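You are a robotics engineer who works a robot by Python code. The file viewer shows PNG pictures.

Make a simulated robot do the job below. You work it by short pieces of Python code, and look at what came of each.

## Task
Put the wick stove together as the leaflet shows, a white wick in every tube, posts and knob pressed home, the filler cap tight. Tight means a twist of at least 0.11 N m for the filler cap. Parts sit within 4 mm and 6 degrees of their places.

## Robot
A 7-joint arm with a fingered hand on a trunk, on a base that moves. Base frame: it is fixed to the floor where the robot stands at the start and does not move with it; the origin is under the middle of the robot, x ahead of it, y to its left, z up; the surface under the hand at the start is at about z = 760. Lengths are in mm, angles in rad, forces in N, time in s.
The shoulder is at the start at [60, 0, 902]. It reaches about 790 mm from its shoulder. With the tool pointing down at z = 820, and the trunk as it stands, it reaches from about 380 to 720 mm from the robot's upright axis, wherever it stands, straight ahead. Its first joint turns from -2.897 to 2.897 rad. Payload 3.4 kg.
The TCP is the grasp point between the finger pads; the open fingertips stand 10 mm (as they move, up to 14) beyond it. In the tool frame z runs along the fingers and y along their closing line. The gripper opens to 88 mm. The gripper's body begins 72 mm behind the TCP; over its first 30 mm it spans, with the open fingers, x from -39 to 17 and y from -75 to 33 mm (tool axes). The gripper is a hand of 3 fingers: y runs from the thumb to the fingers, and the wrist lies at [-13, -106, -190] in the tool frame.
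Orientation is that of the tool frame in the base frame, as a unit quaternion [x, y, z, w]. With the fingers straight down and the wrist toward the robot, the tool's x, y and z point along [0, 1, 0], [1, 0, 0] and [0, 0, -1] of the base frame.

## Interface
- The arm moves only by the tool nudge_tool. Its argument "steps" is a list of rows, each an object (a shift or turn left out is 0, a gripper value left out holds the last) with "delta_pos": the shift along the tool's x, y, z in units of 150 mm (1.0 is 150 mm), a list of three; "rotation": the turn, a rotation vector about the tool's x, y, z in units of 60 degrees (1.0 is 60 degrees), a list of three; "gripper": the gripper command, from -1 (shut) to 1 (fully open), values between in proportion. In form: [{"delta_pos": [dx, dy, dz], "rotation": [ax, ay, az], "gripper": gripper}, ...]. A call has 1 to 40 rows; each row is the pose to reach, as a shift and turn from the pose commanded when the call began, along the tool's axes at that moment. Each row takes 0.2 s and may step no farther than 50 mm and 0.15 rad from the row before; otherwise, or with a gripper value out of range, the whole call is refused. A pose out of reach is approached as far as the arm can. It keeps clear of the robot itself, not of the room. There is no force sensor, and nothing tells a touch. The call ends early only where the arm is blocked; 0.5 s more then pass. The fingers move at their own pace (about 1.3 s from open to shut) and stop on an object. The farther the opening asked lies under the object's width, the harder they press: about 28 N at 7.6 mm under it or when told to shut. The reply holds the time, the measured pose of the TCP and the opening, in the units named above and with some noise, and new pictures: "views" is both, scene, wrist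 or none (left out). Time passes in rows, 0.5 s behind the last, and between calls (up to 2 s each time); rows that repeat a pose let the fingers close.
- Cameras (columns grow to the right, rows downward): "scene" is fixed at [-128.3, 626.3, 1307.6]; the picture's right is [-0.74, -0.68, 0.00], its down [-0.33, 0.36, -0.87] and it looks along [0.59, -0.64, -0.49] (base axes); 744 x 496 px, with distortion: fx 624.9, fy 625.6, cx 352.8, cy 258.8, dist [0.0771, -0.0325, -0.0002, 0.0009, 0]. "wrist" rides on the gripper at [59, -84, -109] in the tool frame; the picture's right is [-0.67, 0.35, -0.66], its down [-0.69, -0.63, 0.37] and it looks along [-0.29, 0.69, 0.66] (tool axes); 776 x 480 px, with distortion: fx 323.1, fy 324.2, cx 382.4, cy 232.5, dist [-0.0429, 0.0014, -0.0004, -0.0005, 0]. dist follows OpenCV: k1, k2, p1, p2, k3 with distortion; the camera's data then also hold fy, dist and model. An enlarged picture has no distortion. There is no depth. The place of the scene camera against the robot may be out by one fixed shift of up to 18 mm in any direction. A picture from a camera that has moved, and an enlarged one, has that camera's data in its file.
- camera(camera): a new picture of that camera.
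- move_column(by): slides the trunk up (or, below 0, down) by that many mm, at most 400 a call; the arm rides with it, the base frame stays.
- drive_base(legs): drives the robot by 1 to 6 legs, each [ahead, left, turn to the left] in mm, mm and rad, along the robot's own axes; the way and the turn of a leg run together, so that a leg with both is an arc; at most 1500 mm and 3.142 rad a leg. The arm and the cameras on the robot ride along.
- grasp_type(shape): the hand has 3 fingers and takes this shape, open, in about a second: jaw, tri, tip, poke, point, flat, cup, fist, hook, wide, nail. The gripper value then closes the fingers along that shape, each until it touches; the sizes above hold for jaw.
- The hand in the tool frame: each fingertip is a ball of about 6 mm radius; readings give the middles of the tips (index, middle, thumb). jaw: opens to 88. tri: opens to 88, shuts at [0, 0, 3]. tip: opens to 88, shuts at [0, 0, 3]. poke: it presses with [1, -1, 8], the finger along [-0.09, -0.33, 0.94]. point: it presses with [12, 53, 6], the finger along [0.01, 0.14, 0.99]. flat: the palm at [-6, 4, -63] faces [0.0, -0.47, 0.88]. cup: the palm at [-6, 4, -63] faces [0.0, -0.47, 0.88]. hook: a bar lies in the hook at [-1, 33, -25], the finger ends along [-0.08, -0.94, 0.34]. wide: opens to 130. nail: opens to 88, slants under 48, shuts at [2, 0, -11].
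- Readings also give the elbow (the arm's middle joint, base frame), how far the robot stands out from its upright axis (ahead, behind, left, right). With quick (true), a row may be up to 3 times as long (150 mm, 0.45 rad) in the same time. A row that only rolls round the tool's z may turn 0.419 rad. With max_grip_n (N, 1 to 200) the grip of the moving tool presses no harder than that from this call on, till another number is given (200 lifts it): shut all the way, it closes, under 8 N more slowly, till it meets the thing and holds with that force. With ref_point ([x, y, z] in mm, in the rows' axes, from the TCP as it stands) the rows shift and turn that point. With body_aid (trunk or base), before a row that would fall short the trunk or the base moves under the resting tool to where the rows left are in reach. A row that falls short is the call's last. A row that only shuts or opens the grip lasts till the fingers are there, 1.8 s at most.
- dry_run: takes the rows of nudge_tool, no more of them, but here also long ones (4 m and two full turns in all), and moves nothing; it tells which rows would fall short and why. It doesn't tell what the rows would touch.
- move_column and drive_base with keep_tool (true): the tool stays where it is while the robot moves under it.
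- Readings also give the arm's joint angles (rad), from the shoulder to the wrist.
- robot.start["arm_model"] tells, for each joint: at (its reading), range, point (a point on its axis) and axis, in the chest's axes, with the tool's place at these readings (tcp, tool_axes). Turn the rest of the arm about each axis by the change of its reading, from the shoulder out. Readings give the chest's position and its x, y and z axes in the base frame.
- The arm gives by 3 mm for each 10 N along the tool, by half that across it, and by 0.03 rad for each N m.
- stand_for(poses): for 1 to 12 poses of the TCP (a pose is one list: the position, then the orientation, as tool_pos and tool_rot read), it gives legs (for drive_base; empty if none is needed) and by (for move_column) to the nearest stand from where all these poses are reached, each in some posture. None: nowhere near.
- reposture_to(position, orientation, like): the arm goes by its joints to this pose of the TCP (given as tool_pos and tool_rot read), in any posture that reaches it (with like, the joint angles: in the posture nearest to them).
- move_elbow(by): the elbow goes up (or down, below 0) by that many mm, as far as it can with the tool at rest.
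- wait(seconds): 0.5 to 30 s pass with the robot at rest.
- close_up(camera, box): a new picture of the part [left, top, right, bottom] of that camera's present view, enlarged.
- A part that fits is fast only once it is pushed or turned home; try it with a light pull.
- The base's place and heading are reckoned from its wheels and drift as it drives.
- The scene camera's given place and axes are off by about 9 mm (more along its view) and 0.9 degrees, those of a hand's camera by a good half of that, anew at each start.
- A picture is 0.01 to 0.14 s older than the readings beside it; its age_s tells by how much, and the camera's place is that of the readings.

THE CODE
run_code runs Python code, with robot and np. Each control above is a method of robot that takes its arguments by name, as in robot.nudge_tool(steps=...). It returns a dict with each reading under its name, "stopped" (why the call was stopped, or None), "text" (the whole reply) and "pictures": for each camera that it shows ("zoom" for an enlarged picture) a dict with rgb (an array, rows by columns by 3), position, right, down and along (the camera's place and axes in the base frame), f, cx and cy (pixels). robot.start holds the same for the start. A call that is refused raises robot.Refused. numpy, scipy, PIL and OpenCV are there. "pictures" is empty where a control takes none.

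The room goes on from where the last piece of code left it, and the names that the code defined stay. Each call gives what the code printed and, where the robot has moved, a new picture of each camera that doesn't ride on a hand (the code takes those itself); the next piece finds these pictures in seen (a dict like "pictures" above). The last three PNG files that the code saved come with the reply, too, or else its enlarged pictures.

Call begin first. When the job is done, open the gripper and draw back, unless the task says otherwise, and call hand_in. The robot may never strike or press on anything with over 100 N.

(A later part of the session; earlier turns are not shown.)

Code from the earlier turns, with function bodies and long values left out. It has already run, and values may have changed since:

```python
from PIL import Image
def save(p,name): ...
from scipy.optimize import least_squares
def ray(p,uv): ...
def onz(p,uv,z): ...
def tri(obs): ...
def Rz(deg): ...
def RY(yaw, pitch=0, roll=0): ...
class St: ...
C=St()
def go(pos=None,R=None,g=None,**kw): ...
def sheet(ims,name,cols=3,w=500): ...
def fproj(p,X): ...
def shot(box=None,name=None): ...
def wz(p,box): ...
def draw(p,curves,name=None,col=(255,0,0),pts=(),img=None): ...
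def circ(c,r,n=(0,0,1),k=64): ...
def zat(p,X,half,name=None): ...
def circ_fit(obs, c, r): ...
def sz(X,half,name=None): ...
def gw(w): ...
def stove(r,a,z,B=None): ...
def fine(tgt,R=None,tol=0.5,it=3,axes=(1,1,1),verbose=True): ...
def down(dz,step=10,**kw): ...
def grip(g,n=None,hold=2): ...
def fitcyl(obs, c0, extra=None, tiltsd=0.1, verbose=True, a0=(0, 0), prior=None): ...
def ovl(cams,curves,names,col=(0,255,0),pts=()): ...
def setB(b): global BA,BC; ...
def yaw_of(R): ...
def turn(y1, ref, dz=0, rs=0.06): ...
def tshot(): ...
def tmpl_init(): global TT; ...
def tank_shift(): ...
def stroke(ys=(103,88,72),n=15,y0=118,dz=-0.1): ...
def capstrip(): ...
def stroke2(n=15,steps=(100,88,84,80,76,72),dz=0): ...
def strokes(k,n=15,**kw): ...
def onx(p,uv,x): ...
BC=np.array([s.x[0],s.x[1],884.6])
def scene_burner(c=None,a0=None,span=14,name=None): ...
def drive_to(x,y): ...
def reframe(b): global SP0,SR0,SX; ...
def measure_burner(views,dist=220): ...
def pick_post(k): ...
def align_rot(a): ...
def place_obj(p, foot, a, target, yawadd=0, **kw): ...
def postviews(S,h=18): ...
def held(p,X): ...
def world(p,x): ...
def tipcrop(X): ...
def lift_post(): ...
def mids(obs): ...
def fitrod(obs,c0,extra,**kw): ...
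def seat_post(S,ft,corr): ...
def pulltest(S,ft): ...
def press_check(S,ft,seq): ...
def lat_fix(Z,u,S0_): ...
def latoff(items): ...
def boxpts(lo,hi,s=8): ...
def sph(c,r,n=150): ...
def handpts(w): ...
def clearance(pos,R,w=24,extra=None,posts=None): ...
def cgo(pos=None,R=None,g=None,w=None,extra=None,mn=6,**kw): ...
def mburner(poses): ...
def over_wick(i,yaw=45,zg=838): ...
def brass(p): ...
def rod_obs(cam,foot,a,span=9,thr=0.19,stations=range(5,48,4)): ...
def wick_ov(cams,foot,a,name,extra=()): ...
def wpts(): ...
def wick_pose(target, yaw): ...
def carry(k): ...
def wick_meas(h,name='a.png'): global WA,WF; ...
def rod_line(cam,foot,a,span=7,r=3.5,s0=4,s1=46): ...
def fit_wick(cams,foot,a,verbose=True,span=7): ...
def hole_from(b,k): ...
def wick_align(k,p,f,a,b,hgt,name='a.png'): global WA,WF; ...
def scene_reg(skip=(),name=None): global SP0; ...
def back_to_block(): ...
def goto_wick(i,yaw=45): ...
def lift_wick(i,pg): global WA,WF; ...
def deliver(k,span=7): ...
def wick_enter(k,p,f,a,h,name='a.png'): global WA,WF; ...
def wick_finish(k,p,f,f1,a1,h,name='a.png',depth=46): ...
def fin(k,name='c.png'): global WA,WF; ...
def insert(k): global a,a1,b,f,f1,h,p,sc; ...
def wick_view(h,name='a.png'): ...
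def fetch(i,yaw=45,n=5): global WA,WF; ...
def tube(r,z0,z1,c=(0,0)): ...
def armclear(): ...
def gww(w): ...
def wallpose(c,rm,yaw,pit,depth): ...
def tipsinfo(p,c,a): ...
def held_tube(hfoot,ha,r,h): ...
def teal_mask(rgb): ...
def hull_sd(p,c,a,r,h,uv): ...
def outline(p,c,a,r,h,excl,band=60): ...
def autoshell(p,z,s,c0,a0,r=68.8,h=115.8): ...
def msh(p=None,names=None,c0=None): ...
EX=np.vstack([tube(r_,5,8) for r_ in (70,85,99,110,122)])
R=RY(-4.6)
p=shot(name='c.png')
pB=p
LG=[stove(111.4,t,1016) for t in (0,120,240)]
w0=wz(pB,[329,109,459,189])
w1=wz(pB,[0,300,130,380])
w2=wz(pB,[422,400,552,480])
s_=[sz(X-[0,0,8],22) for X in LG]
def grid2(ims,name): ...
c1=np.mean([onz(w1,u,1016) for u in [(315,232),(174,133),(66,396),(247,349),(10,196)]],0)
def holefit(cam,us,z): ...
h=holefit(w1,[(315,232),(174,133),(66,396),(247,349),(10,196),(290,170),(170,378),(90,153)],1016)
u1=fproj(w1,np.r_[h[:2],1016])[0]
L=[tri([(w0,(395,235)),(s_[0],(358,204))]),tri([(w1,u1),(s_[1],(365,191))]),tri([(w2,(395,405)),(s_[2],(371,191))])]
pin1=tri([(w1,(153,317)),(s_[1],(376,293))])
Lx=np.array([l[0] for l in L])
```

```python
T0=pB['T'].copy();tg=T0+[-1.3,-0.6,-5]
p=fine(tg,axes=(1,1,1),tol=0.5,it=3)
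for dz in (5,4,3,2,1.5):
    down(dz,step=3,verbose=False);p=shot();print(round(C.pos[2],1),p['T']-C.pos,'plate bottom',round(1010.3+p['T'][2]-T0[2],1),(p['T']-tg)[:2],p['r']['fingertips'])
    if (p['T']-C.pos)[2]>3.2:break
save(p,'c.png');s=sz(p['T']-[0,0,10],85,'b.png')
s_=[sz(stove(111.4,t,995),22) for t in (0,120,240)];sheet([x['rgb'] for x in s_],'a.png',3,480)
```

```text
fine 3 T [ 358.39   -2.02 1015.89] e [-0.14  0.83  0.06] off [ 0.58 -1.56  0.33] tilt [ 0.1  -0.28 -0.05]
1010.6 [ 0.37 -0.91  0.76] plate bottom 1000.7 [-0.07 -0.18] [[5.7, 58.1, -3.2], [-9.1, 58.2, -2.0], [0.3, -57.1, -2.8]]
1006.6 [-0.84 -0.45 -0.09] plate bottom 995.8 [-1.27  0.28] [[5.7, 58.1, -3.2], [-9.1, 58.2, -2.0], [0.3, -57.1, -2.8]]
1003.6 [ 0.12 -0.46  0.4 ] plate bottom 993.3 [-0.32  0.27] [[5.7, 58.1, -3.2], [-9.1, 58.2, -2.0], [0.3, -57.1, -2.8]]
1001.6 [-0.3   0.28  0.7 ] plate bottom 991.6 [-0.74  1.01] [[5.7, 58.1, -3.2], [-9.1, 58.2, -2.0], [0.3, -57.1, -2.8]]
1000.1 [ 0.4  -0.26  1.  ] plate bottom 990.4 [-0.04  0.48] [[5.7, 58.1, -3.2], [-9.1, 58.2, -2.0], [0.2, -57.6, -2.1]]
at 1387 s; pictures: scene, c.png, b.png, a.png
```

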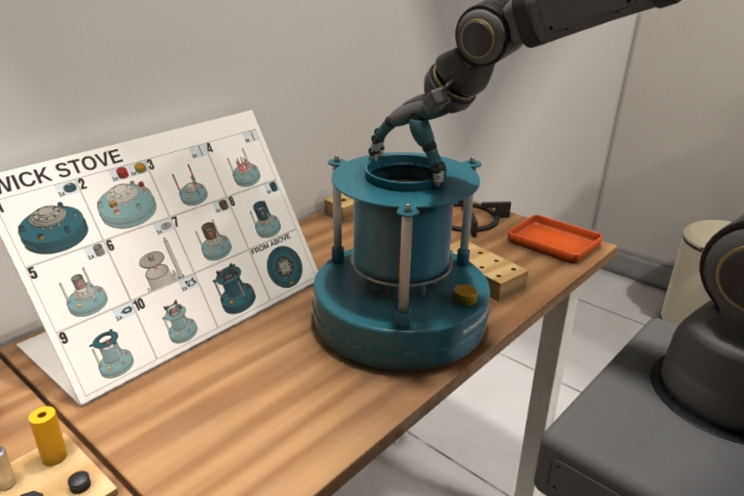

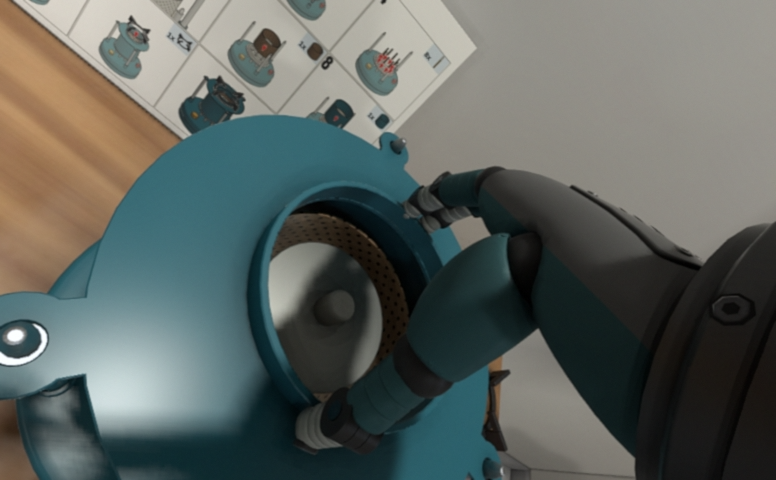

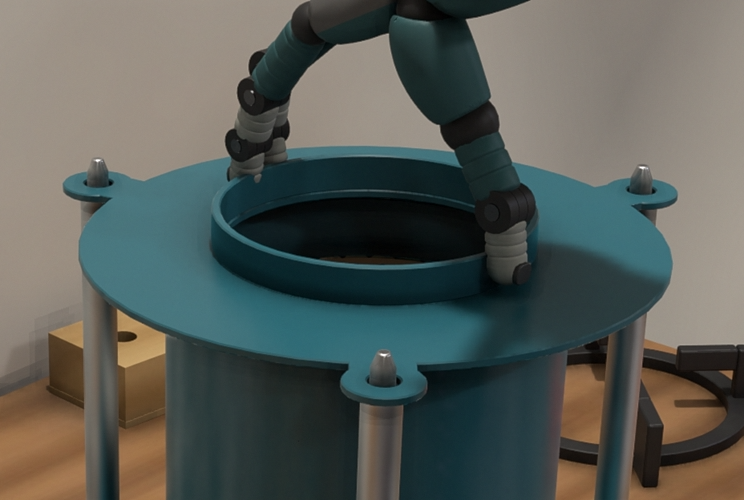

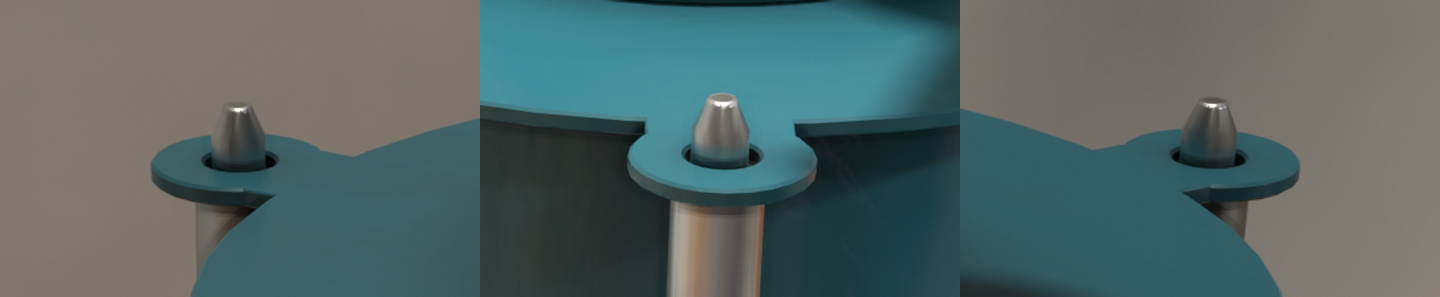

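```python
down(1.5,step=2,verbose=False);p=shot();print(p['T']-C.pos)
down(-0.7,step=2,verbose=False)
grip(gww(124),None,2)
down(-25,step=6,verbose=False)
cgo(C.pos+[0,0,70],step=20,verbose=False)
s_=[sz(stove(111.4,t,995),22) for t in (0,120,240)];sheet([x['rgb'] for x in s_],'a.png',3,480)
r=robot.grasp_type(shape='tri');C.last=r
G0=np.array([469.4,-377.5,775.])
cgo([370,-250,1080],RY(-20),gw(30),verbose=False)
cgo([420,-400,930],RY(-20));armclear()
p=shot(name='c.png');pG1=p;zG1=zat(p,G0,105,'b.png')
```

```text
[-0.11 -1.27  2.2 ]
grip w 124.9 [[4.6, 67.0, -9.8], [-8.9, 68.1, -9.0], [0.0, -67.8, -10.5]]
t 1398.5 pos [ 420.  -401.8  931.1] err [ 0.  -1.8  1.1] rerr [ 0.   0.  -0.2] w 30.1 q [ 0.69  0.84 -0.12  0.99  0.48  0.76 -0.65] elb [  98. -155. 1166.] chest 1016.0
arm axis to posts [406, 340, 236]
at 1399 s; pictures: scene, a.png, c.png, b.png
```

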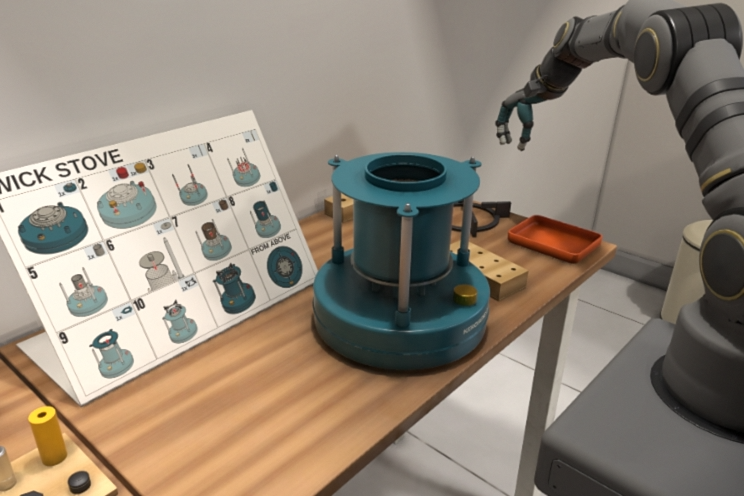

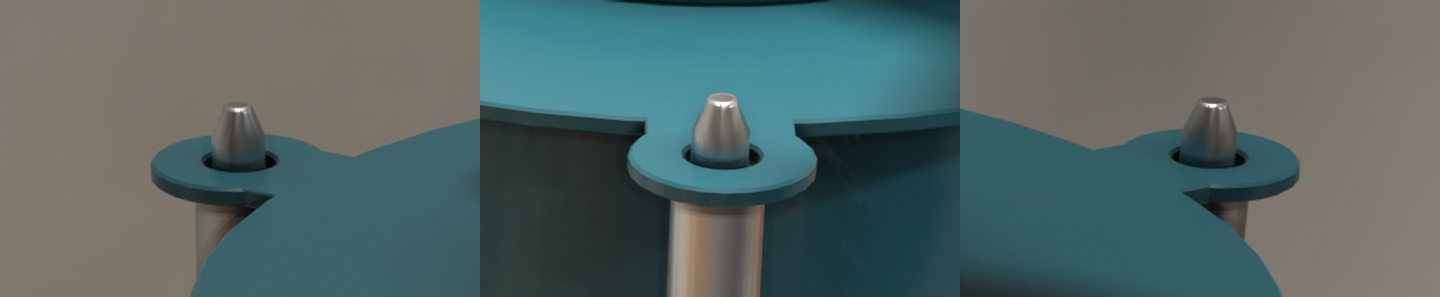

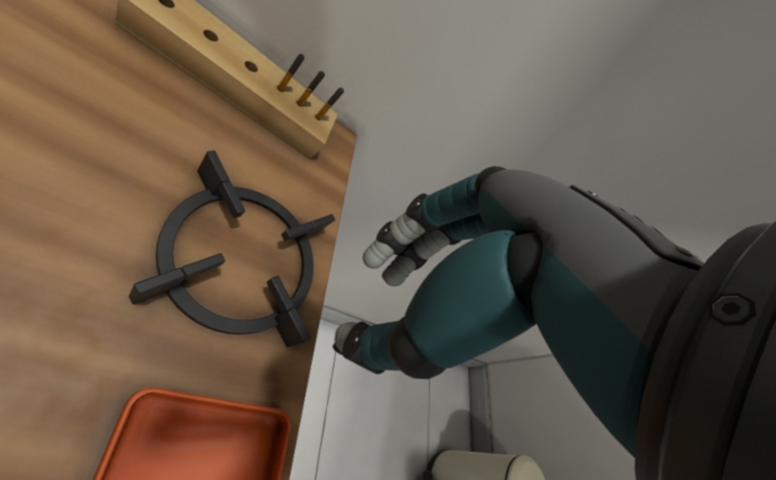

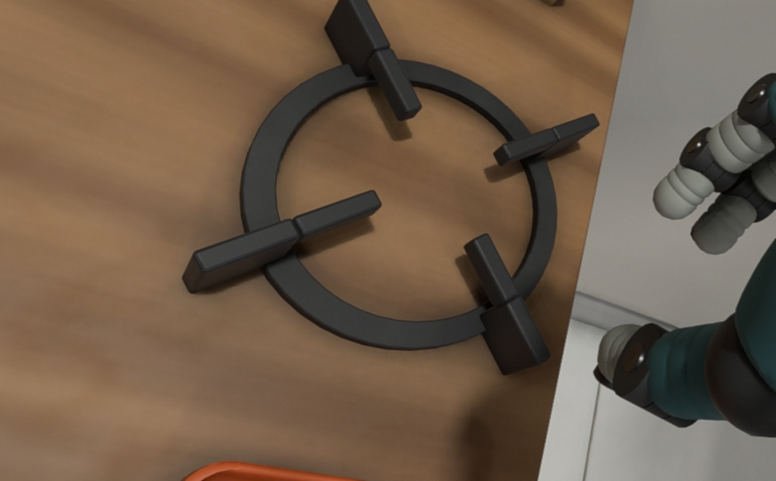

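```python
cgo([430,-350,860],RY(-45));armclear()
p=shot(name='c.png');pG2=p;zG2=zat(p,G0+[10,0,0],100,'a.png')
sG=sz(G0+[10,0,5],75,'b.png')
```

```text
t 1400.5 pos [ 432.4 -351.2  862.1] err [ 2.4 -1.2  2.1] rerr [0.02 0.26 0.03] w 30.1 q [ 0.27  0.83 -0.46  1.31  0.38  0.44  0.01] elb [ 131.  -89. 1169.] chest 1016.0
arm axis to posts [313, 273, 146]
at 1401 s; pictures: scene, c.png, a.png, b.png
```

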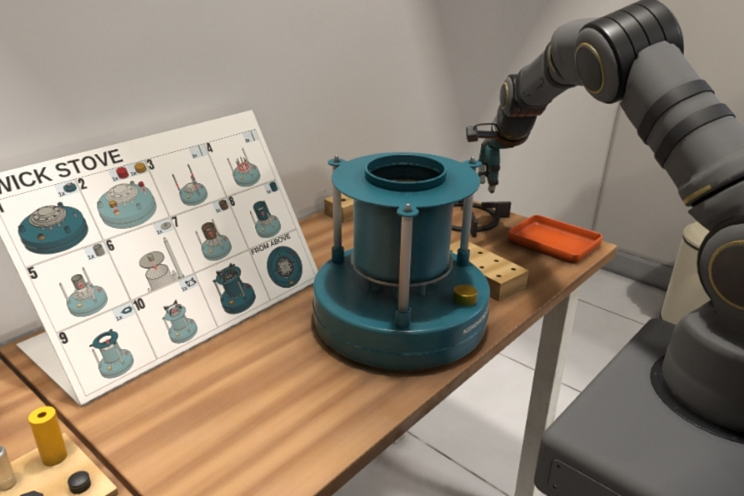

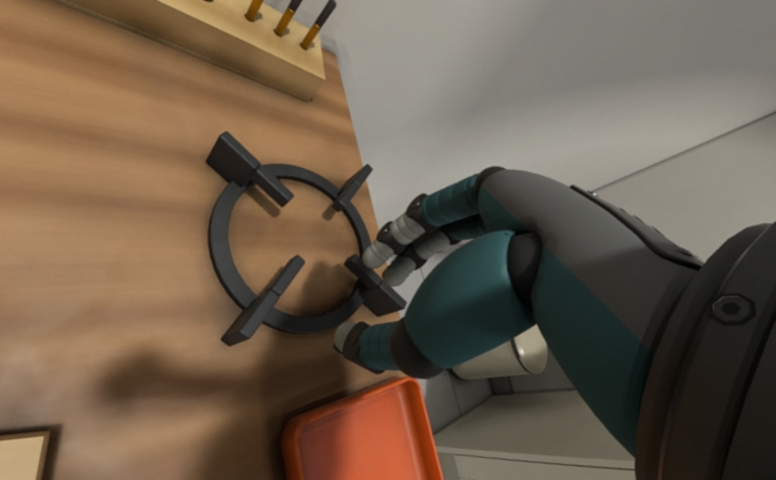

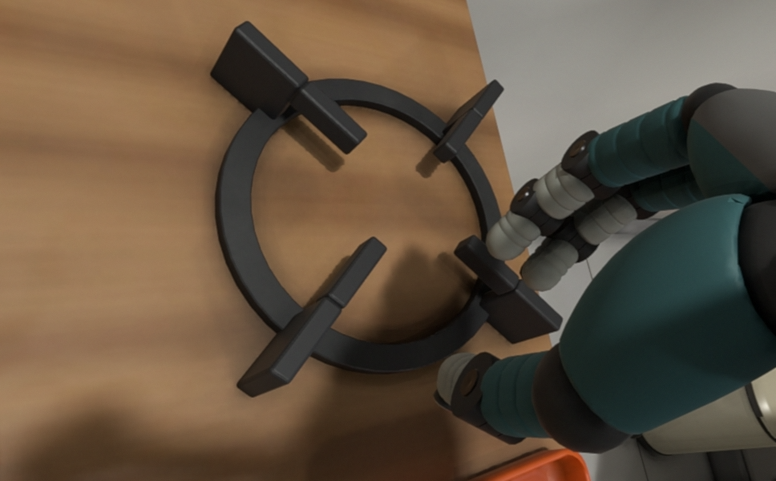

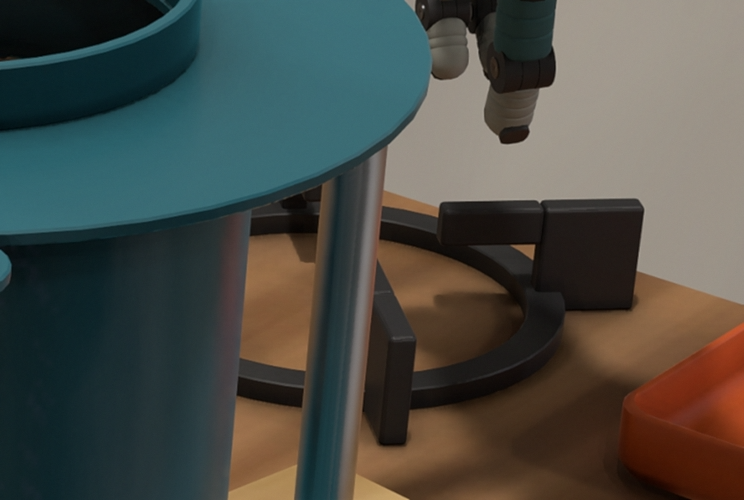

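```python
GO=[(zG1,0,'i',(414,109)),(zG1,0,'s',(383,48)),(zG1,3,'i',(508,151)),(zG1,3,'s',(559,131)),(zG1,3,'o',(596,117)),(zG1,2,'i',(481,236)),(zG1,2,'s',(517,297)),(zG1,2,'o',(545,353)),(zG1,1,'i',(376,195)),(zG1,1,'s',(296,226)),(zG1,1,'o',(199,259)),
(zG2,0,'o',(247,23)),(zG2,0,'s',(305,82)),(zG2,0,'i',(363,136)),(zG2,3,'o',(498,84)),(zG2,3,'s',(480,112)),(zG2,3,'i',(446,150)),(zG2,2,'i',(472,238)),(zG2,2,'s',(517,281)),(zG2,2,'o',(558,320)),(zG2,1,'i',(378,243)),(zG2,1,'s',(335,300)),(zG2,1,'o',(278,374)),
(sG,2,'i',(441,205)),(sG,2,'s',(544,203)),(sG,2,'o',(642,202)),(sG,1,'o',(402,338))]
def gp(x,k,w):
    r={'i':x[4],'s':x[5],'o':x[6]}[w];t=np.radians(x[3]+90*k);return np.array([x[0]+r*np.cos(t),x[1]+r*np.sin(t),x[2]])
def res(x):
    out=[]
    for cam,k,w,u in GO:
        o,d=ray(cam,u);v=gp(x,k,w)-o;out+=list(v-d*(v@d))
    return np.array(out)
f=least_squares(res,[480,-375,794,45,30,58,88],loss='soft_l1');g=f.x;print(g,np.sqrt(np.mean(f.fun**2)))
obs=[(zG2,'c',0,'ro',[(220,200),(232,140),(330,79),(400,92),(470,155),(498,220),(232,265),(270,320),(330,362),(400,370),(460,345)]),
(zG2,'c',0,'ri',[(251,200),(265,145),(370,103),(430,135),(470,185),(265,255),(300,305),(360,339),(420,337),(465,310)]),
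(zG1,'c',0,'ro',[(244,190),(275,110),(330,68),(440,66),(500,100),(557,210),(300,308),(390,348),(460,340)]),
(zG1,'c',0,'ri',[(275,190),(300,125),(345,92),(450,90),(500,130),(537,210),(330,295),(400,321),(460,314)])]
cg,_,eg=fitcyl(obs,[g[0],g[1],766],{'ro':66,'ri':56},tiltsd=0.0003)
def gratecurves(c,phi,Rm=np.eye(3),h=33.5):
    out=[circ(c+Rm@[0,0,6],66,Rm[:,2]),circ(c+Rm@[0,0,6],56,Rm[:,2])]
    for k in range(4):
        u=Rm@Rz(phi+90*k)@[1,0,0.];n=Rm[:,2]
        out.append([c+u*g[4]+n*h,c+u*g[6]+n*h,c+u*g[6]])
    return out
ovl([zG1,zG2,sG],gratecurves(np.r_[g[:2],760],g[3],h=g[2]-760),['a.png','b.png','c.png'])
print(onz(zG2,(268,366),g[2])-onz(zG2,(288,382),g[2]))
```

```text
[ 496.04 -381.47  790.09   45.01   30.98   61.11   89.56] 0.7545670900330695
top [ 495.04 -380.85  763.4 ] tilt deg [-0.   -0.01] {'ro': np.float64(67.91), 'ri': np.float64(56.68)} rms mm 0.64 max 1.74
[5.78 5.37 0.  ]
at 1401 s; pictures: a.png, b.png, c.png
```

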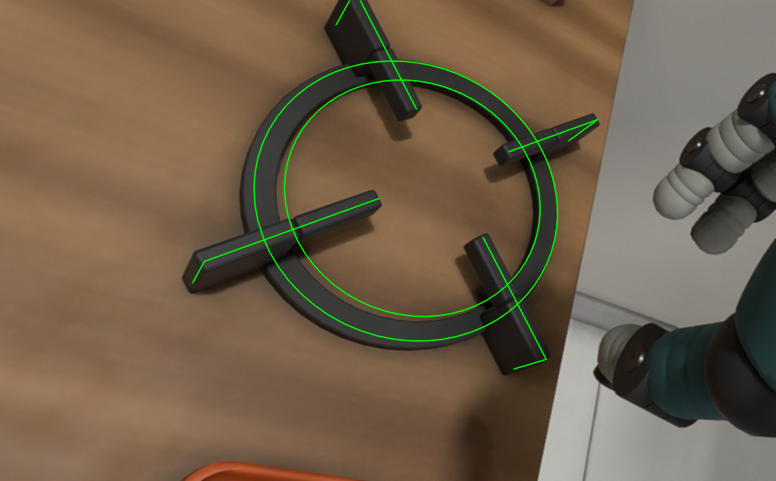

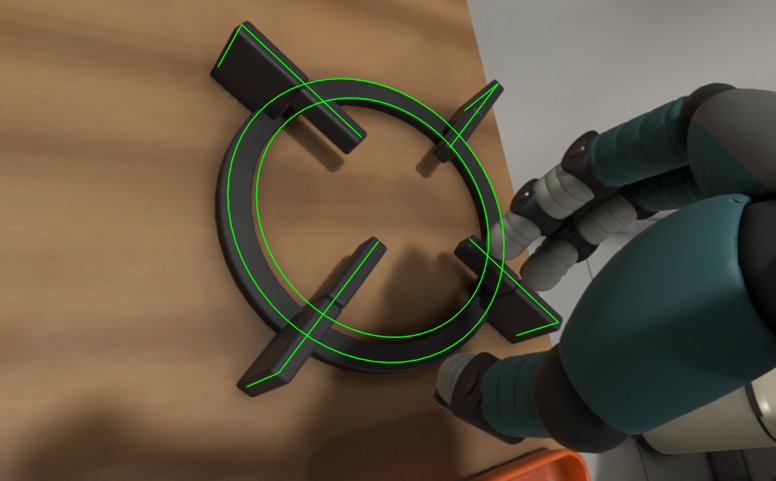

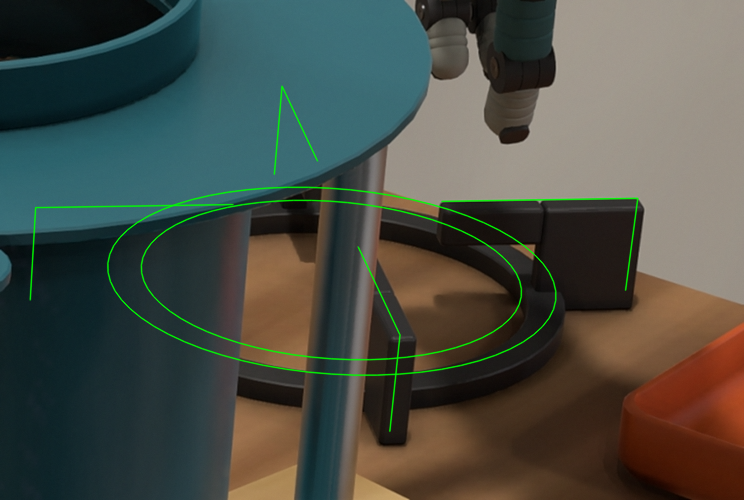

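```python
R=RY(-45);gc=np.array([494.5,-380.5]);tp=np.r_[gc+42*np.array([-1,-1])/2**.5,788.5]
cgo(tp+[0,0,45],R,gw(26));armclear()
p=fine(tp+[0,0,22]);pG3=p;zG3=zat(p,np.r_[gc-8,780],75,'a.png');sG3=sz(tp+[0,0,8],40,'b.png')
draw(zG3,gratecurves(np.r_[g[:2],756.5],g[3],h=g[2]-756.5),'c.png',(0,255,0));print(p['r']['fingertips'])
```

```text
t 1402.2 pos [ 465.8 -410.8  835.1] err [ 1.  -0.6  1.6] rerr [0.08 0.41 0.03] w 27.0 q [ 0.46  1.18 -0.43  0.75  0.4   0.63  0.03] elb [ 152. -144. 1087.] chest 1016.0
arm axis to posts [329, 271, 147]
fine 3 T [ 464.23 -410.22  810.15] e [0.58 0.03 0.35] off [ 0.13 -0.94  1.34] tilt [0.03 0.32 0.09]
[[6.9, 19.5, 3.6], [-7.2, 19.0, 2.9], [1.4, -20.5, 1.6]]
at 1406 s; pictures: scene, a.png, b.png, c.png
```

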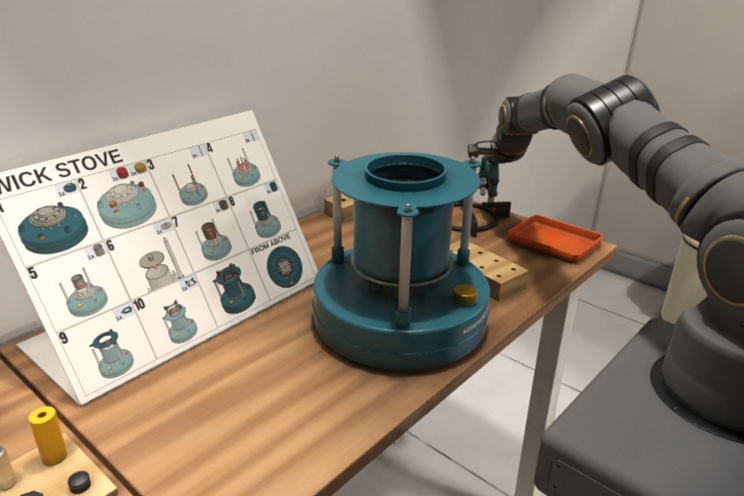

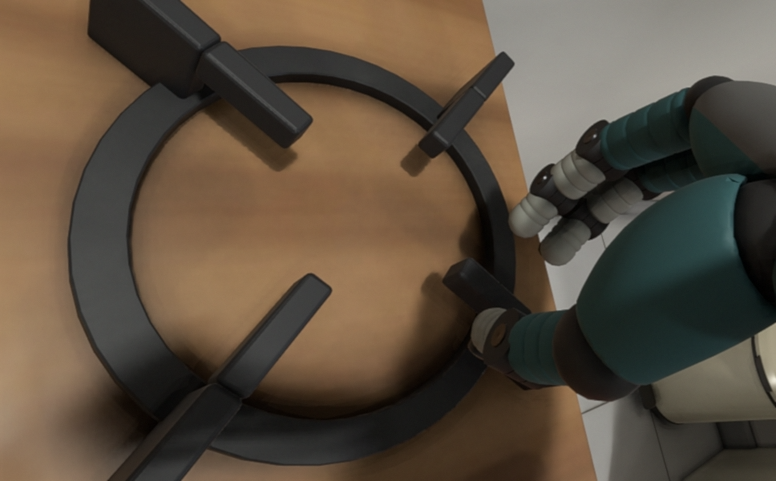

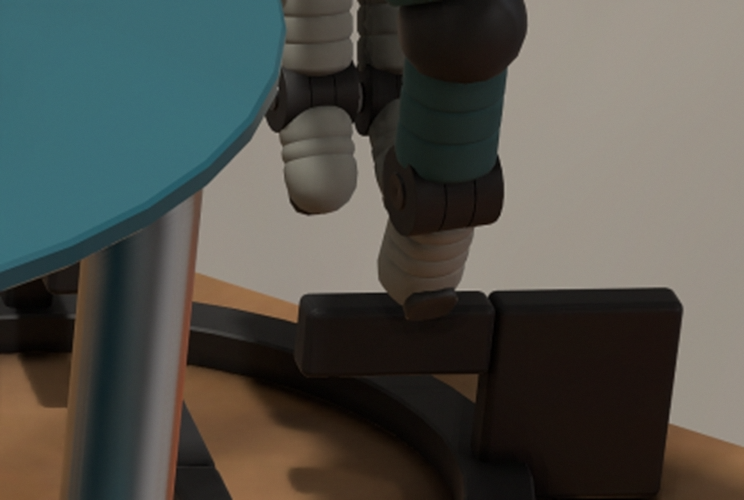

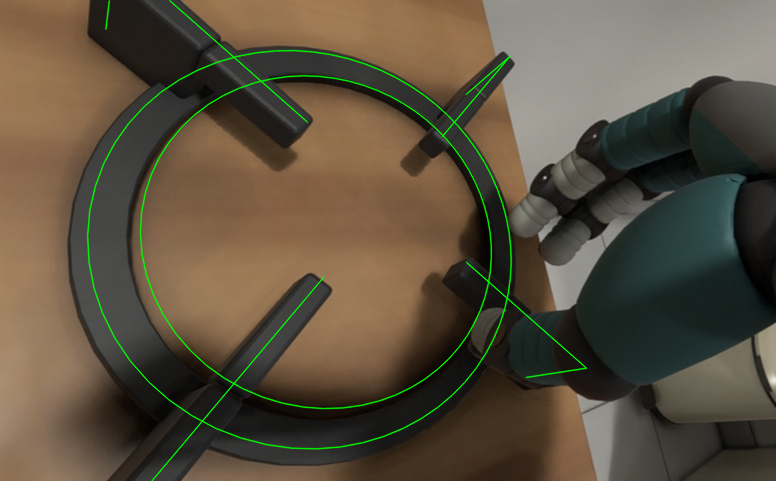

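```python
tp=np.r_[g[:2]+41.5*np.array([-1,-1])/2**.5,786.8]
go(C.pos+np.r_[(tp-p['T'])[:2],0],verbose=False)
down(p['T'][2]-tp[2],step=5);p=shot();print(p['T']-tp)
s0=sz(tp+[0,0,3],40)
grip(-1,18,3)
p=shot();print(p['T']-C.pos);z0=zat(p,p['T']+[22,22,-10],80);s1=sz(tp+[0,0,3],40)
down(-15,step=3)
ims=[z0['rgb']]
for i in range(3):
    p=shot();z=zat(p,p['T']+[22,22,-10],80);ims.append(z['rgb']);print(p['T']-C.pos,p['r']['fingertips'],p['r']['t'])
    if i<2:robot.wait(seconds=2)
sheet(ims,'a.png',2,640);s=sz(p['T']+[0,0,0],70,'b.png');sheet([s0['rgb'],s1['rgb']],'c.png',2,600)
```

```text
t 1408.4 pos [ 466.1 -409.4  784.3] err [-0.46  0.47 -1.16] rerr [0.08 0.41 0.03] w 27.1 q [ 0.47  1.27 -0.41  0.74  0.4   0.55  0.04] elb [ 156. -147. 1066.] chest 1016.0
[-0.34  1.34 -1.79]
grip w 4.3 [[7.3, 6.2, 2.4], [-8.5, 5.7, 3.1], [-0.1, -9.1, 2.5]]
[ 0.55 -0.14  0.12]
t 1412.7 pos [ 467.  -409.8  799.9] err [ 0.44  0.07 -0.56] rerr [0.08 0.41 0.18] w 4.0 q [ 0.46  1.25 -0.42  0.74  0.4   0.57  0.04] elb [ 159. -147. 1071.] chest 1016.7
[ 1.11 -0.44  0.13] [[7.3, 6.2, 2.4], [-8.5, 5.7, 3.1], [-0.1, -9.1, 2.5]] 1413.2
[ 1.09 -0.45  0.04] [[7.3, 6.2, 2.4], [-8.5, 5.7, 3.1], [-0.1, -9.1, 2.5]] 1415.7
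[ 1.   -0.58  0.24] [[6.0, 5.1, 3.4], [-8.5, 5.7, 3.1], [-2.0, -10.4, 2.2]] 1418.2
at 1418 s; pictures: scene, a.png, b.png, c.png
```

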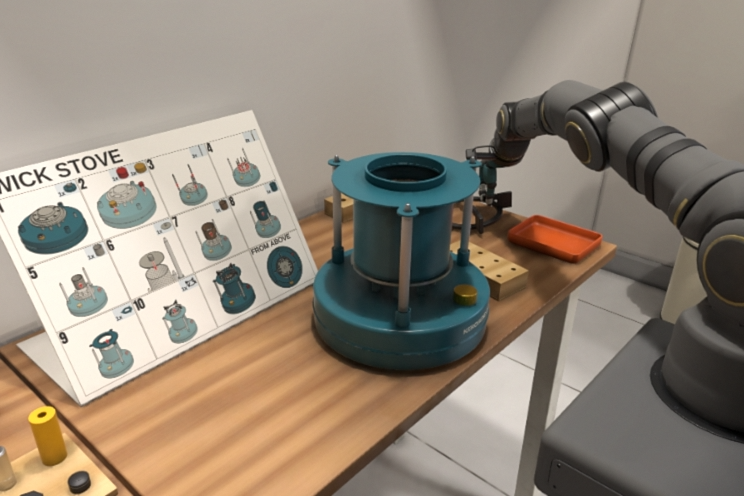

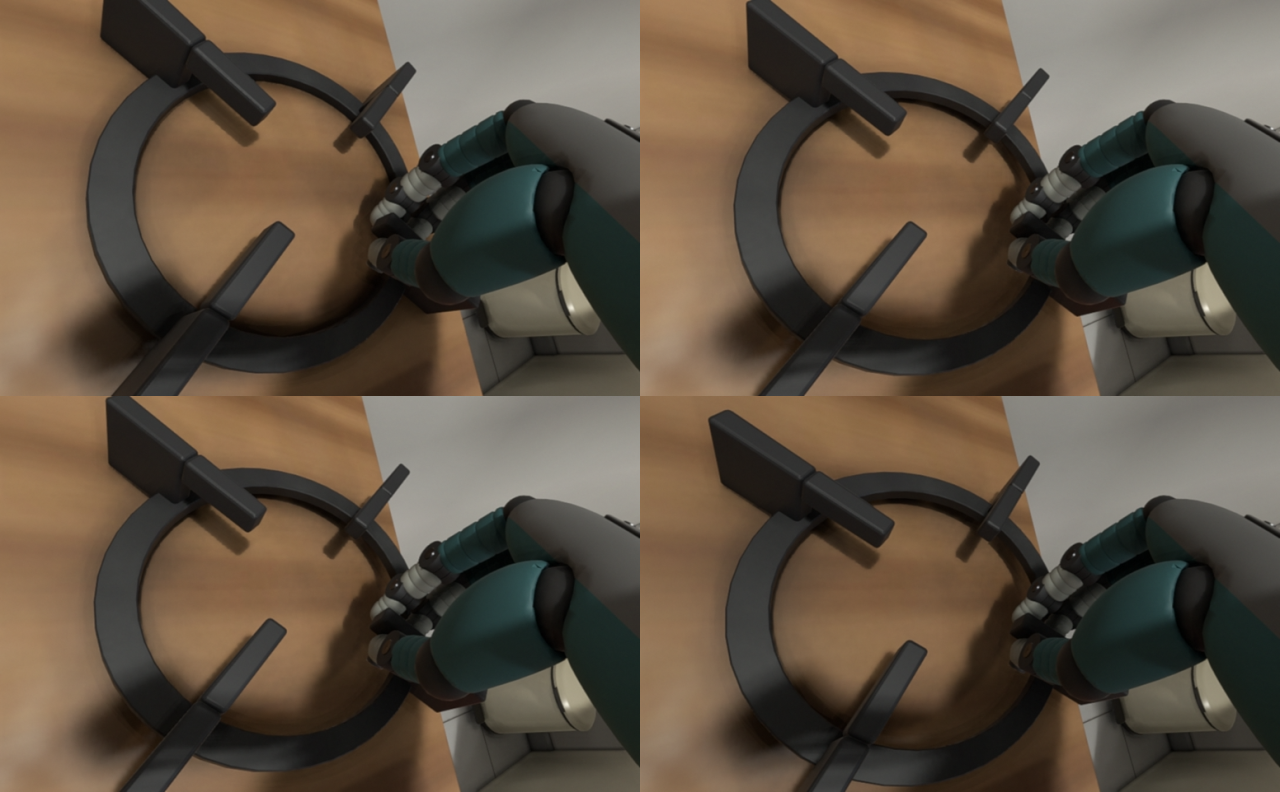

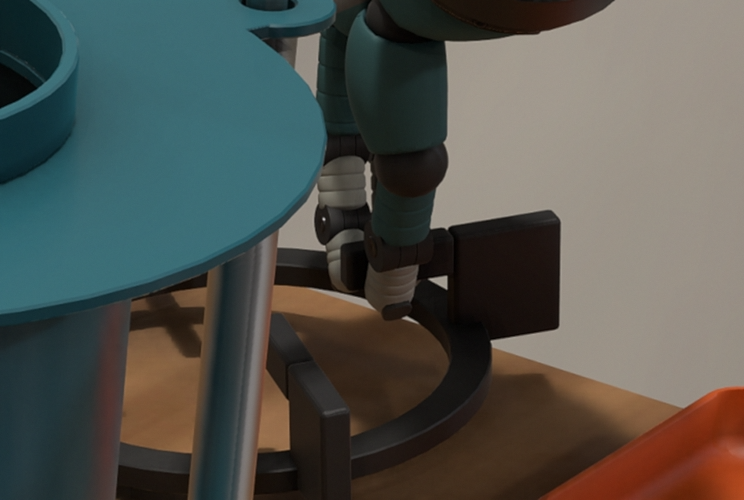

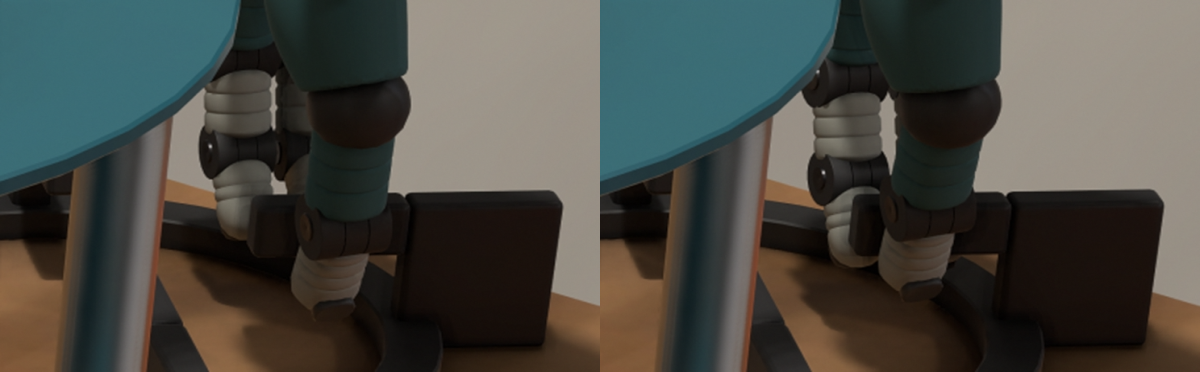

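```python
down(14,step=3)
grip(gw(26),None,2)
down(-30,step=8,verbose=False)
cgo([452,-342,835],RY(-45),gw(80));armclear()
p=shot(name='c.png');pG4=p;zG4=zat(p,np.r_[g[:2]+[-12,12],780],75,'a.png');sG4=sz(np.r_[g[:2]+[-25,0],785],65,'b.png')
```

```text
t 1419.6 pos [ 466.8 -410.6  786.1] err [ 0.24 -0.73 -0.36] rerr [0.19 0.45 0.18] w 3.7 q [ 0.47  1.28 -0.41  0.72  0.4   0.56  0.04] elb [ 156. -148. 1061.] chest 1016.7
grip w 26.7 [[7.5, 19.0, 2.8], [-8.5, 18.9, 3.4], [0.2, -20.2, 2.4]]
t 1423.9 pos [ 451.6 -342.   834.3] err [-0.4  0.  -0.7] rerr [-0.15  0.06  0.03] w 80.7 q [ 0.26  0.93 -0.45  1.24  0.36  0.42  0.07] elb [ 146.  -87. 1146.] chest 1016.7
arm axis to posts [291, 253, 120]
at 1424 s; pictures: scene, c.png, a.png, b.png
```

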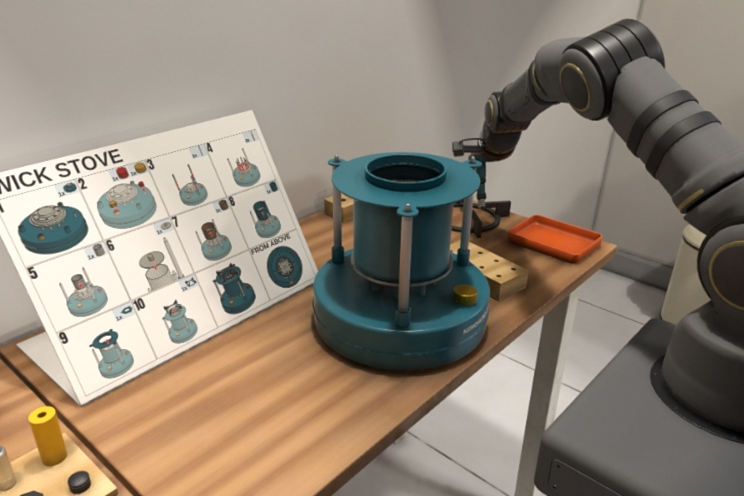

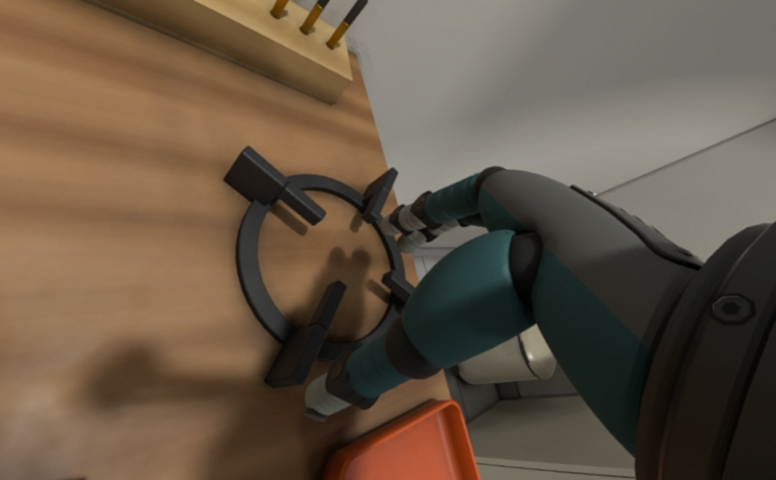

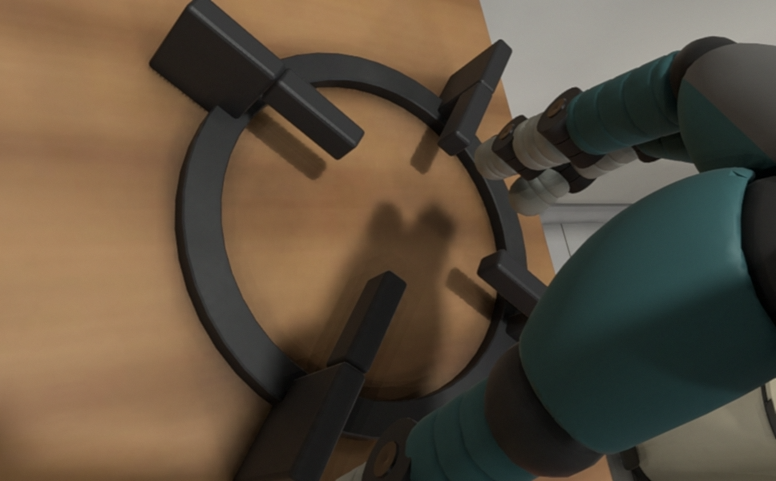

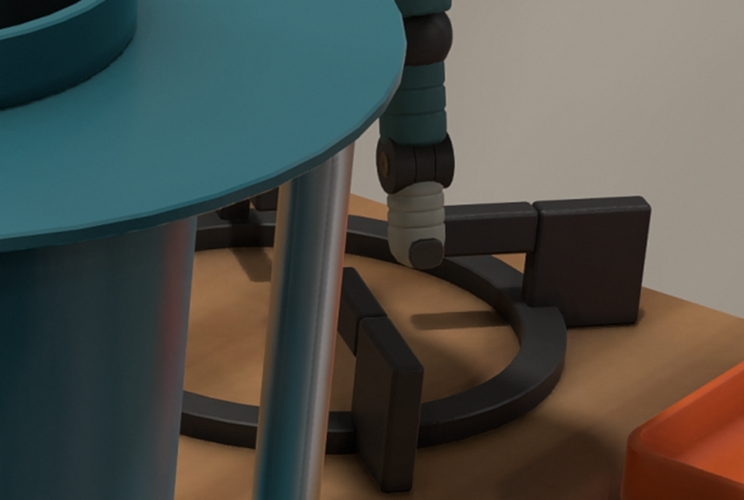

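```python
from scipy.spatial.transform import Rotation as Rot
def fitgrate(GO,x0,free_tilt=False,zprior=None,rings=()):
    def Rm(x): return Rot.from_rotvec([-x[5],x[4],0]).as_matrix()@Rz(x[3])
    def pt(x,k,w):
        r={'i':g[4],'s':g[5],'o':g[6]}[w];return x[:3]+Rm(x)@Rz(90*k)@[r,0,0]
    def res(x):
        out=[]
        for cam,k,w,u in GO:
            o,d=ray(cam,u);v=pt(x,k,w)-o;out+=list(v-d*(v@d))
        a=Rm(x)[:,2]
        for cam,h,r,us in rings:
            c=x[:3]-a*h
            for u in us:
                o,d=ray(cam,u);X=o+d*((c-o)@a)/(d@a);v=X-c;rad=np.linalg.norm(v);t=np.cross(a,v/rad);n=np.cross(d,t);n/=np.linalg.norm(n);out.append((rad-r)*abs(n@v/rad))
        out+=list(x[4:6]/(1 if free_tilt else 1e-4))
        if zprior:out.append((x[2]-zprior)*2)
        return np.array(out)
    f=least_squares(res,np.r_[x0,0,0],loss='soft_l1',f_scale=0.5,x_scale=[1,1,1,1,.02,.02]);x=f.x
    print('grate top centre',x[:3],'phi %.2f'%x[3],'tilt',np.degrees(x[4:6]),'rms %.2f max %.2f'%(np.sqrt(np.mean(f.fun**2)),np.abs(f.fun).max()))
    return x[:3],Rm(x)
GO2=[(zG4,0,'s',(284,67)),(zG4,0,'i',(360,133)),(zG4,3,'o',(506,44)),(zG4,3,'s',(487,86)),(zG4,3,'i',(459,136)),(zG4,2,'i',(499,254)),(zG4,1,'i',(397,277)),(zG4,1,'s',(355,367)),
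(sG4,2,'s',(536,203)),(sG4,2,'o',(648,199)),(sG4,1,'o',(408,368)),(sG4,1,'s',(371,319)),(sG4,1,'i',(350,269))]
cg,Rg=fitgrate(GO2,[496,-381,790,50],zprior=790.1)
def gcurves(c,Rm,H=33.3):
    n=Rm[:,2];out=[circ(c-n*26.7,67.9,n),circ(c-n*26.7,56.7,n)]
    for k in range(4):
        u=Rm@Rz(90*k)@[1,0,0.];out.append([c+u*g[4],c+u*g[6],c+u*g[6]-n*H])
    return out
ovl([zG4,sG4],gcurves(cg,Rg),['a.png','b.png'])
phi=np.degrees(np.arctan2(Rg[1,0],Rg[0,0]));R=RY(phi-90);tp=cg+Rg@[0,60.3,0];tp[2]=787.3
cgo(tp+[0,0,24],R);p=fine(tp+[0,0,20]);armclear()
s=sz(tp+[0,0,5],40,'c.png');print(p['r']['fingertips'])
```

```text
grate top centre [ 493.51 -380.79  789.52] phi 49.71 tilt [-0.  0.] rms 0.82 max 3.18
t 1425.2 pos [ 447.4 -342.1  812.7] err [-0.11 -0.31  1.4 ] rerr [-0.26  0.01 -0.06] w 80.7 q [ 0.34  0.94 -0.34  1.27  0.37  0.34 -0.06] elb [ 146. -103. 1147.] chest 1016.7
fine 3 T [ 446.37 -342.23  807.58] e [ 1.14  0.44 -0.28] off [ 0.27 -0.25  0.9 ] tilt [-0.11 -0.01 -0.2 ]
arm axis to posts [299, 263, 121]
[[6.9, 46.3, 3.1], [-6.9, 45.7, 2.9], [-0.4, -46.2, 1.5]]
at 1429 s; pictures: scene, a.png, b.png, c.png
```

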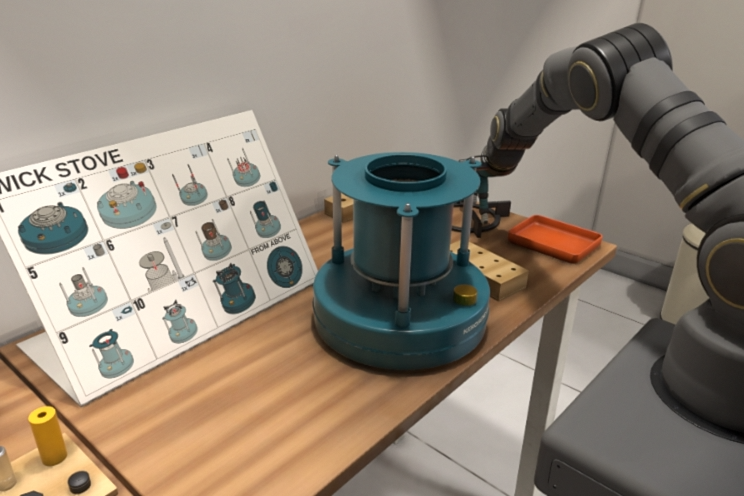

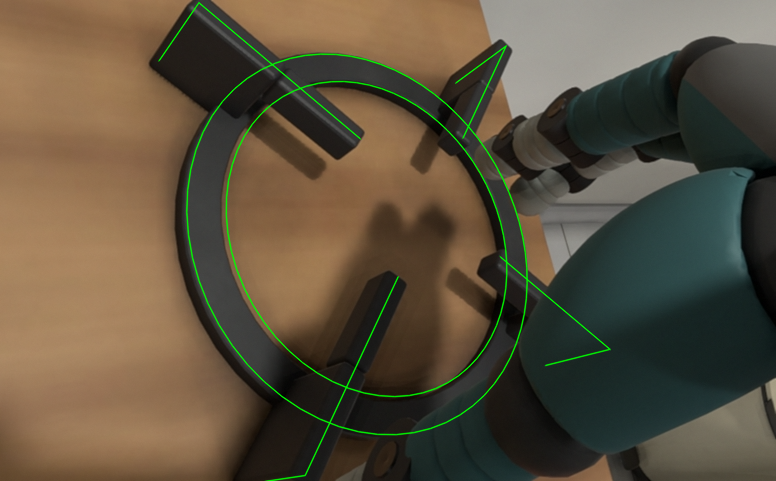

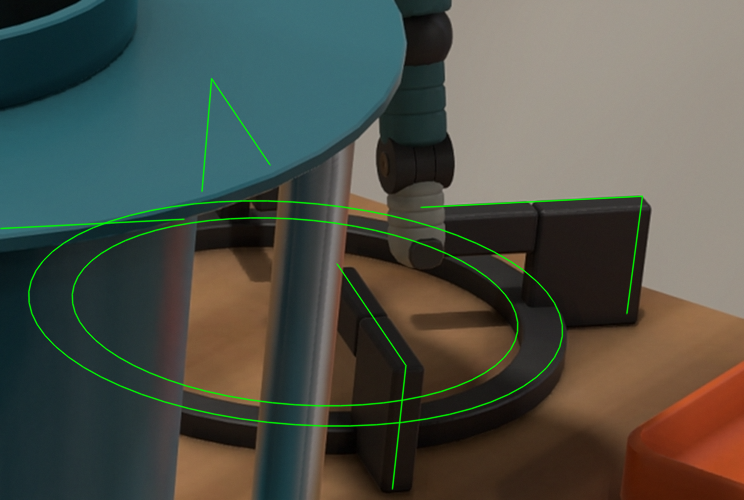

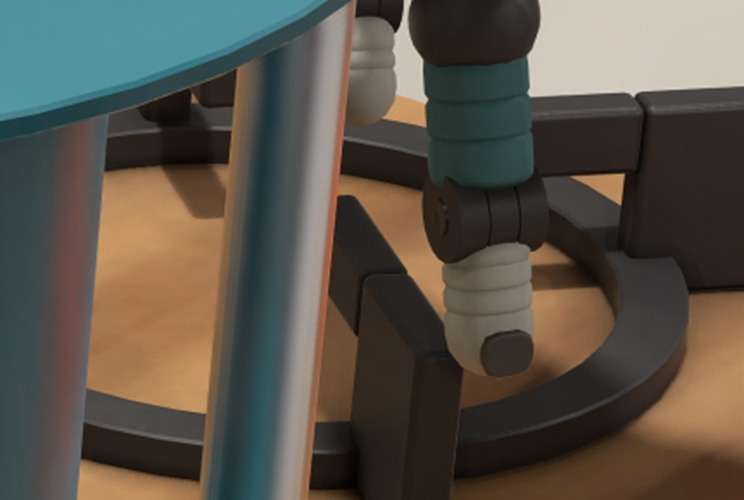

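```python
go(C.pos+np.r_[(tp-p['T'])[:2]*0.8,0],verbose=False)
down(p['T'][2]-tp[2],step=5,verbose=False)
grip(gw(68),None,2)
p=shot();print(p['T']-tp,p['T']-C.pos);armclear()
zG5=zat(p,p['T']+[0,0,-3],45,'a.png');sG5=sz(tp+[0,0,0],35,'b.png');pG5=p
pts=[world(p,np.array(f_)) for f_ in p['r']['fingertips']]
draw(zG5,gcurves(cg,Rg),'c.png',(0,255,0),pts)
```

```text
grip w 70.6 [[7.1, 40.0, 3.9], [-6.5, 40.3, 2.7], [0.1, -40.7, 3.4]]
[-0.25 -0.58 -0.71] [ 0.24 -0.75  0.19]
arm axis to posts [297, 259, 115]
at 1433 s; pictures: scene, a.png, b.png, c.png
```

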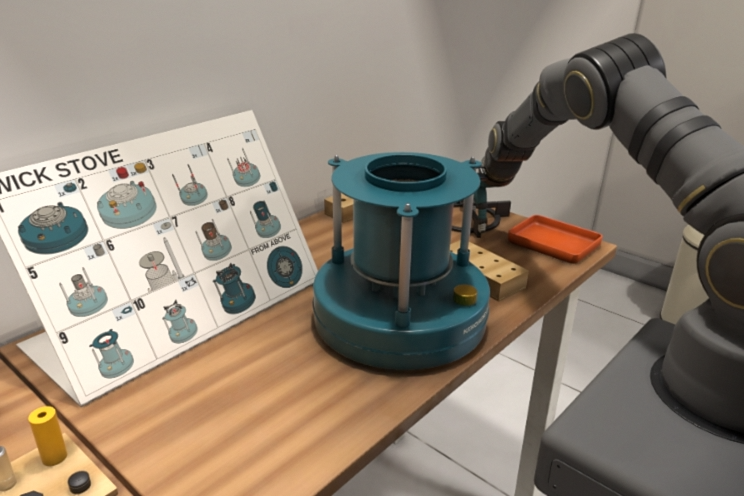

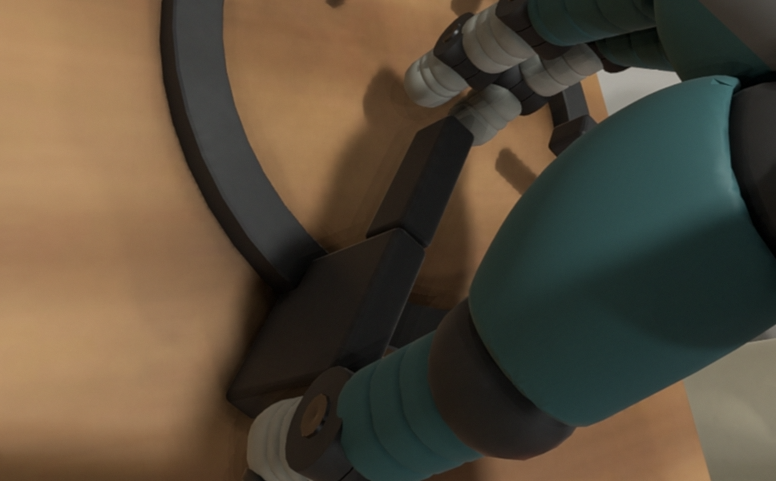

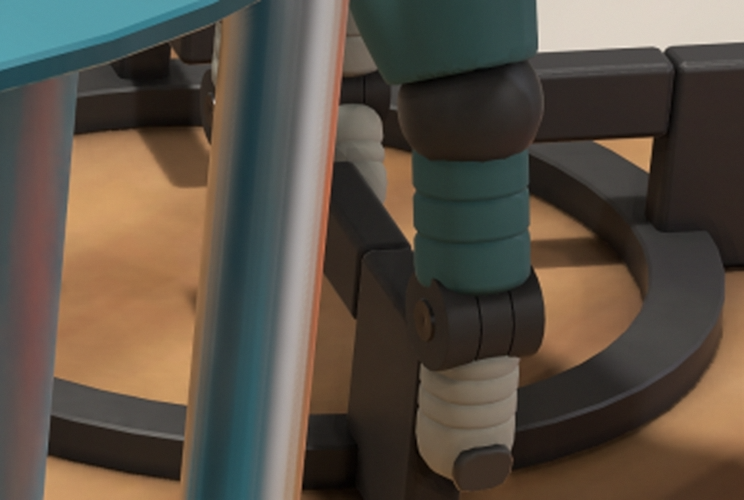

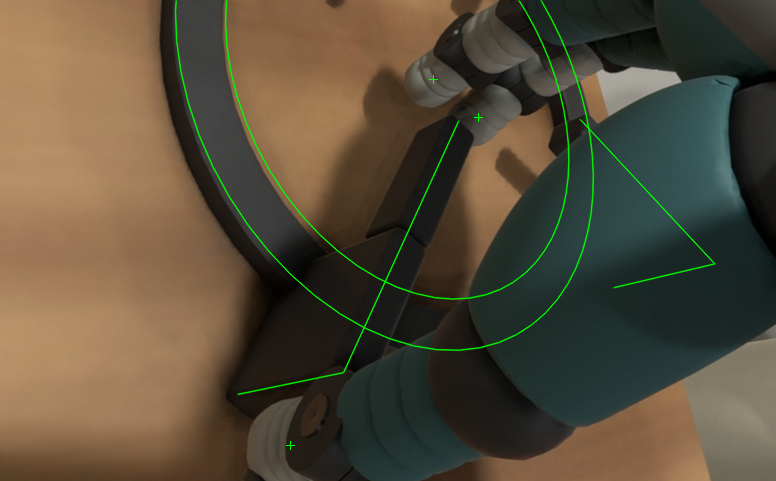

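```python
X,e=tri([(zG5,(412,237)),(sG5,(387,250))]);print('step',X,e,held(pG5,X))
X,e=tri([(zG5,(463,124)),(sG5,(338,163))]);print('inner',X,e,held(pG5,X))
X,e=tri([(zG5,(287,447)),(sG5,(466,440))]);print('thumb',X,e,held(pG5,X))
X,e=tri([(zG5,(478,120)),(sG5,(355,183))]);print('middle',X,e,held(pG5,X))
for f_ in pts:print(fproj(sG5,f_))
```

```text
step [ 446.4  -342.54  788.63] [0.49, 0.49] [-0.68 -0.55 -2.04]
inner [ 470.4  -365.72  786.34] [0.22, 0.22] [-2.71 32.76  0.29]
thumb [ 416.24 -317.83  778.28] [0.6, 0.6] [ -1.47 -39.54   8.27]
middle [ 476.59 -382.21  775.87] [0.36, 0.36] [-11.21  48.16  10.79]
[[253.88 168.78]]
[[345.97 155.58]]
[[464.9  410.71]]
at 1433 s; pictures: none, as the robot has not moved
```

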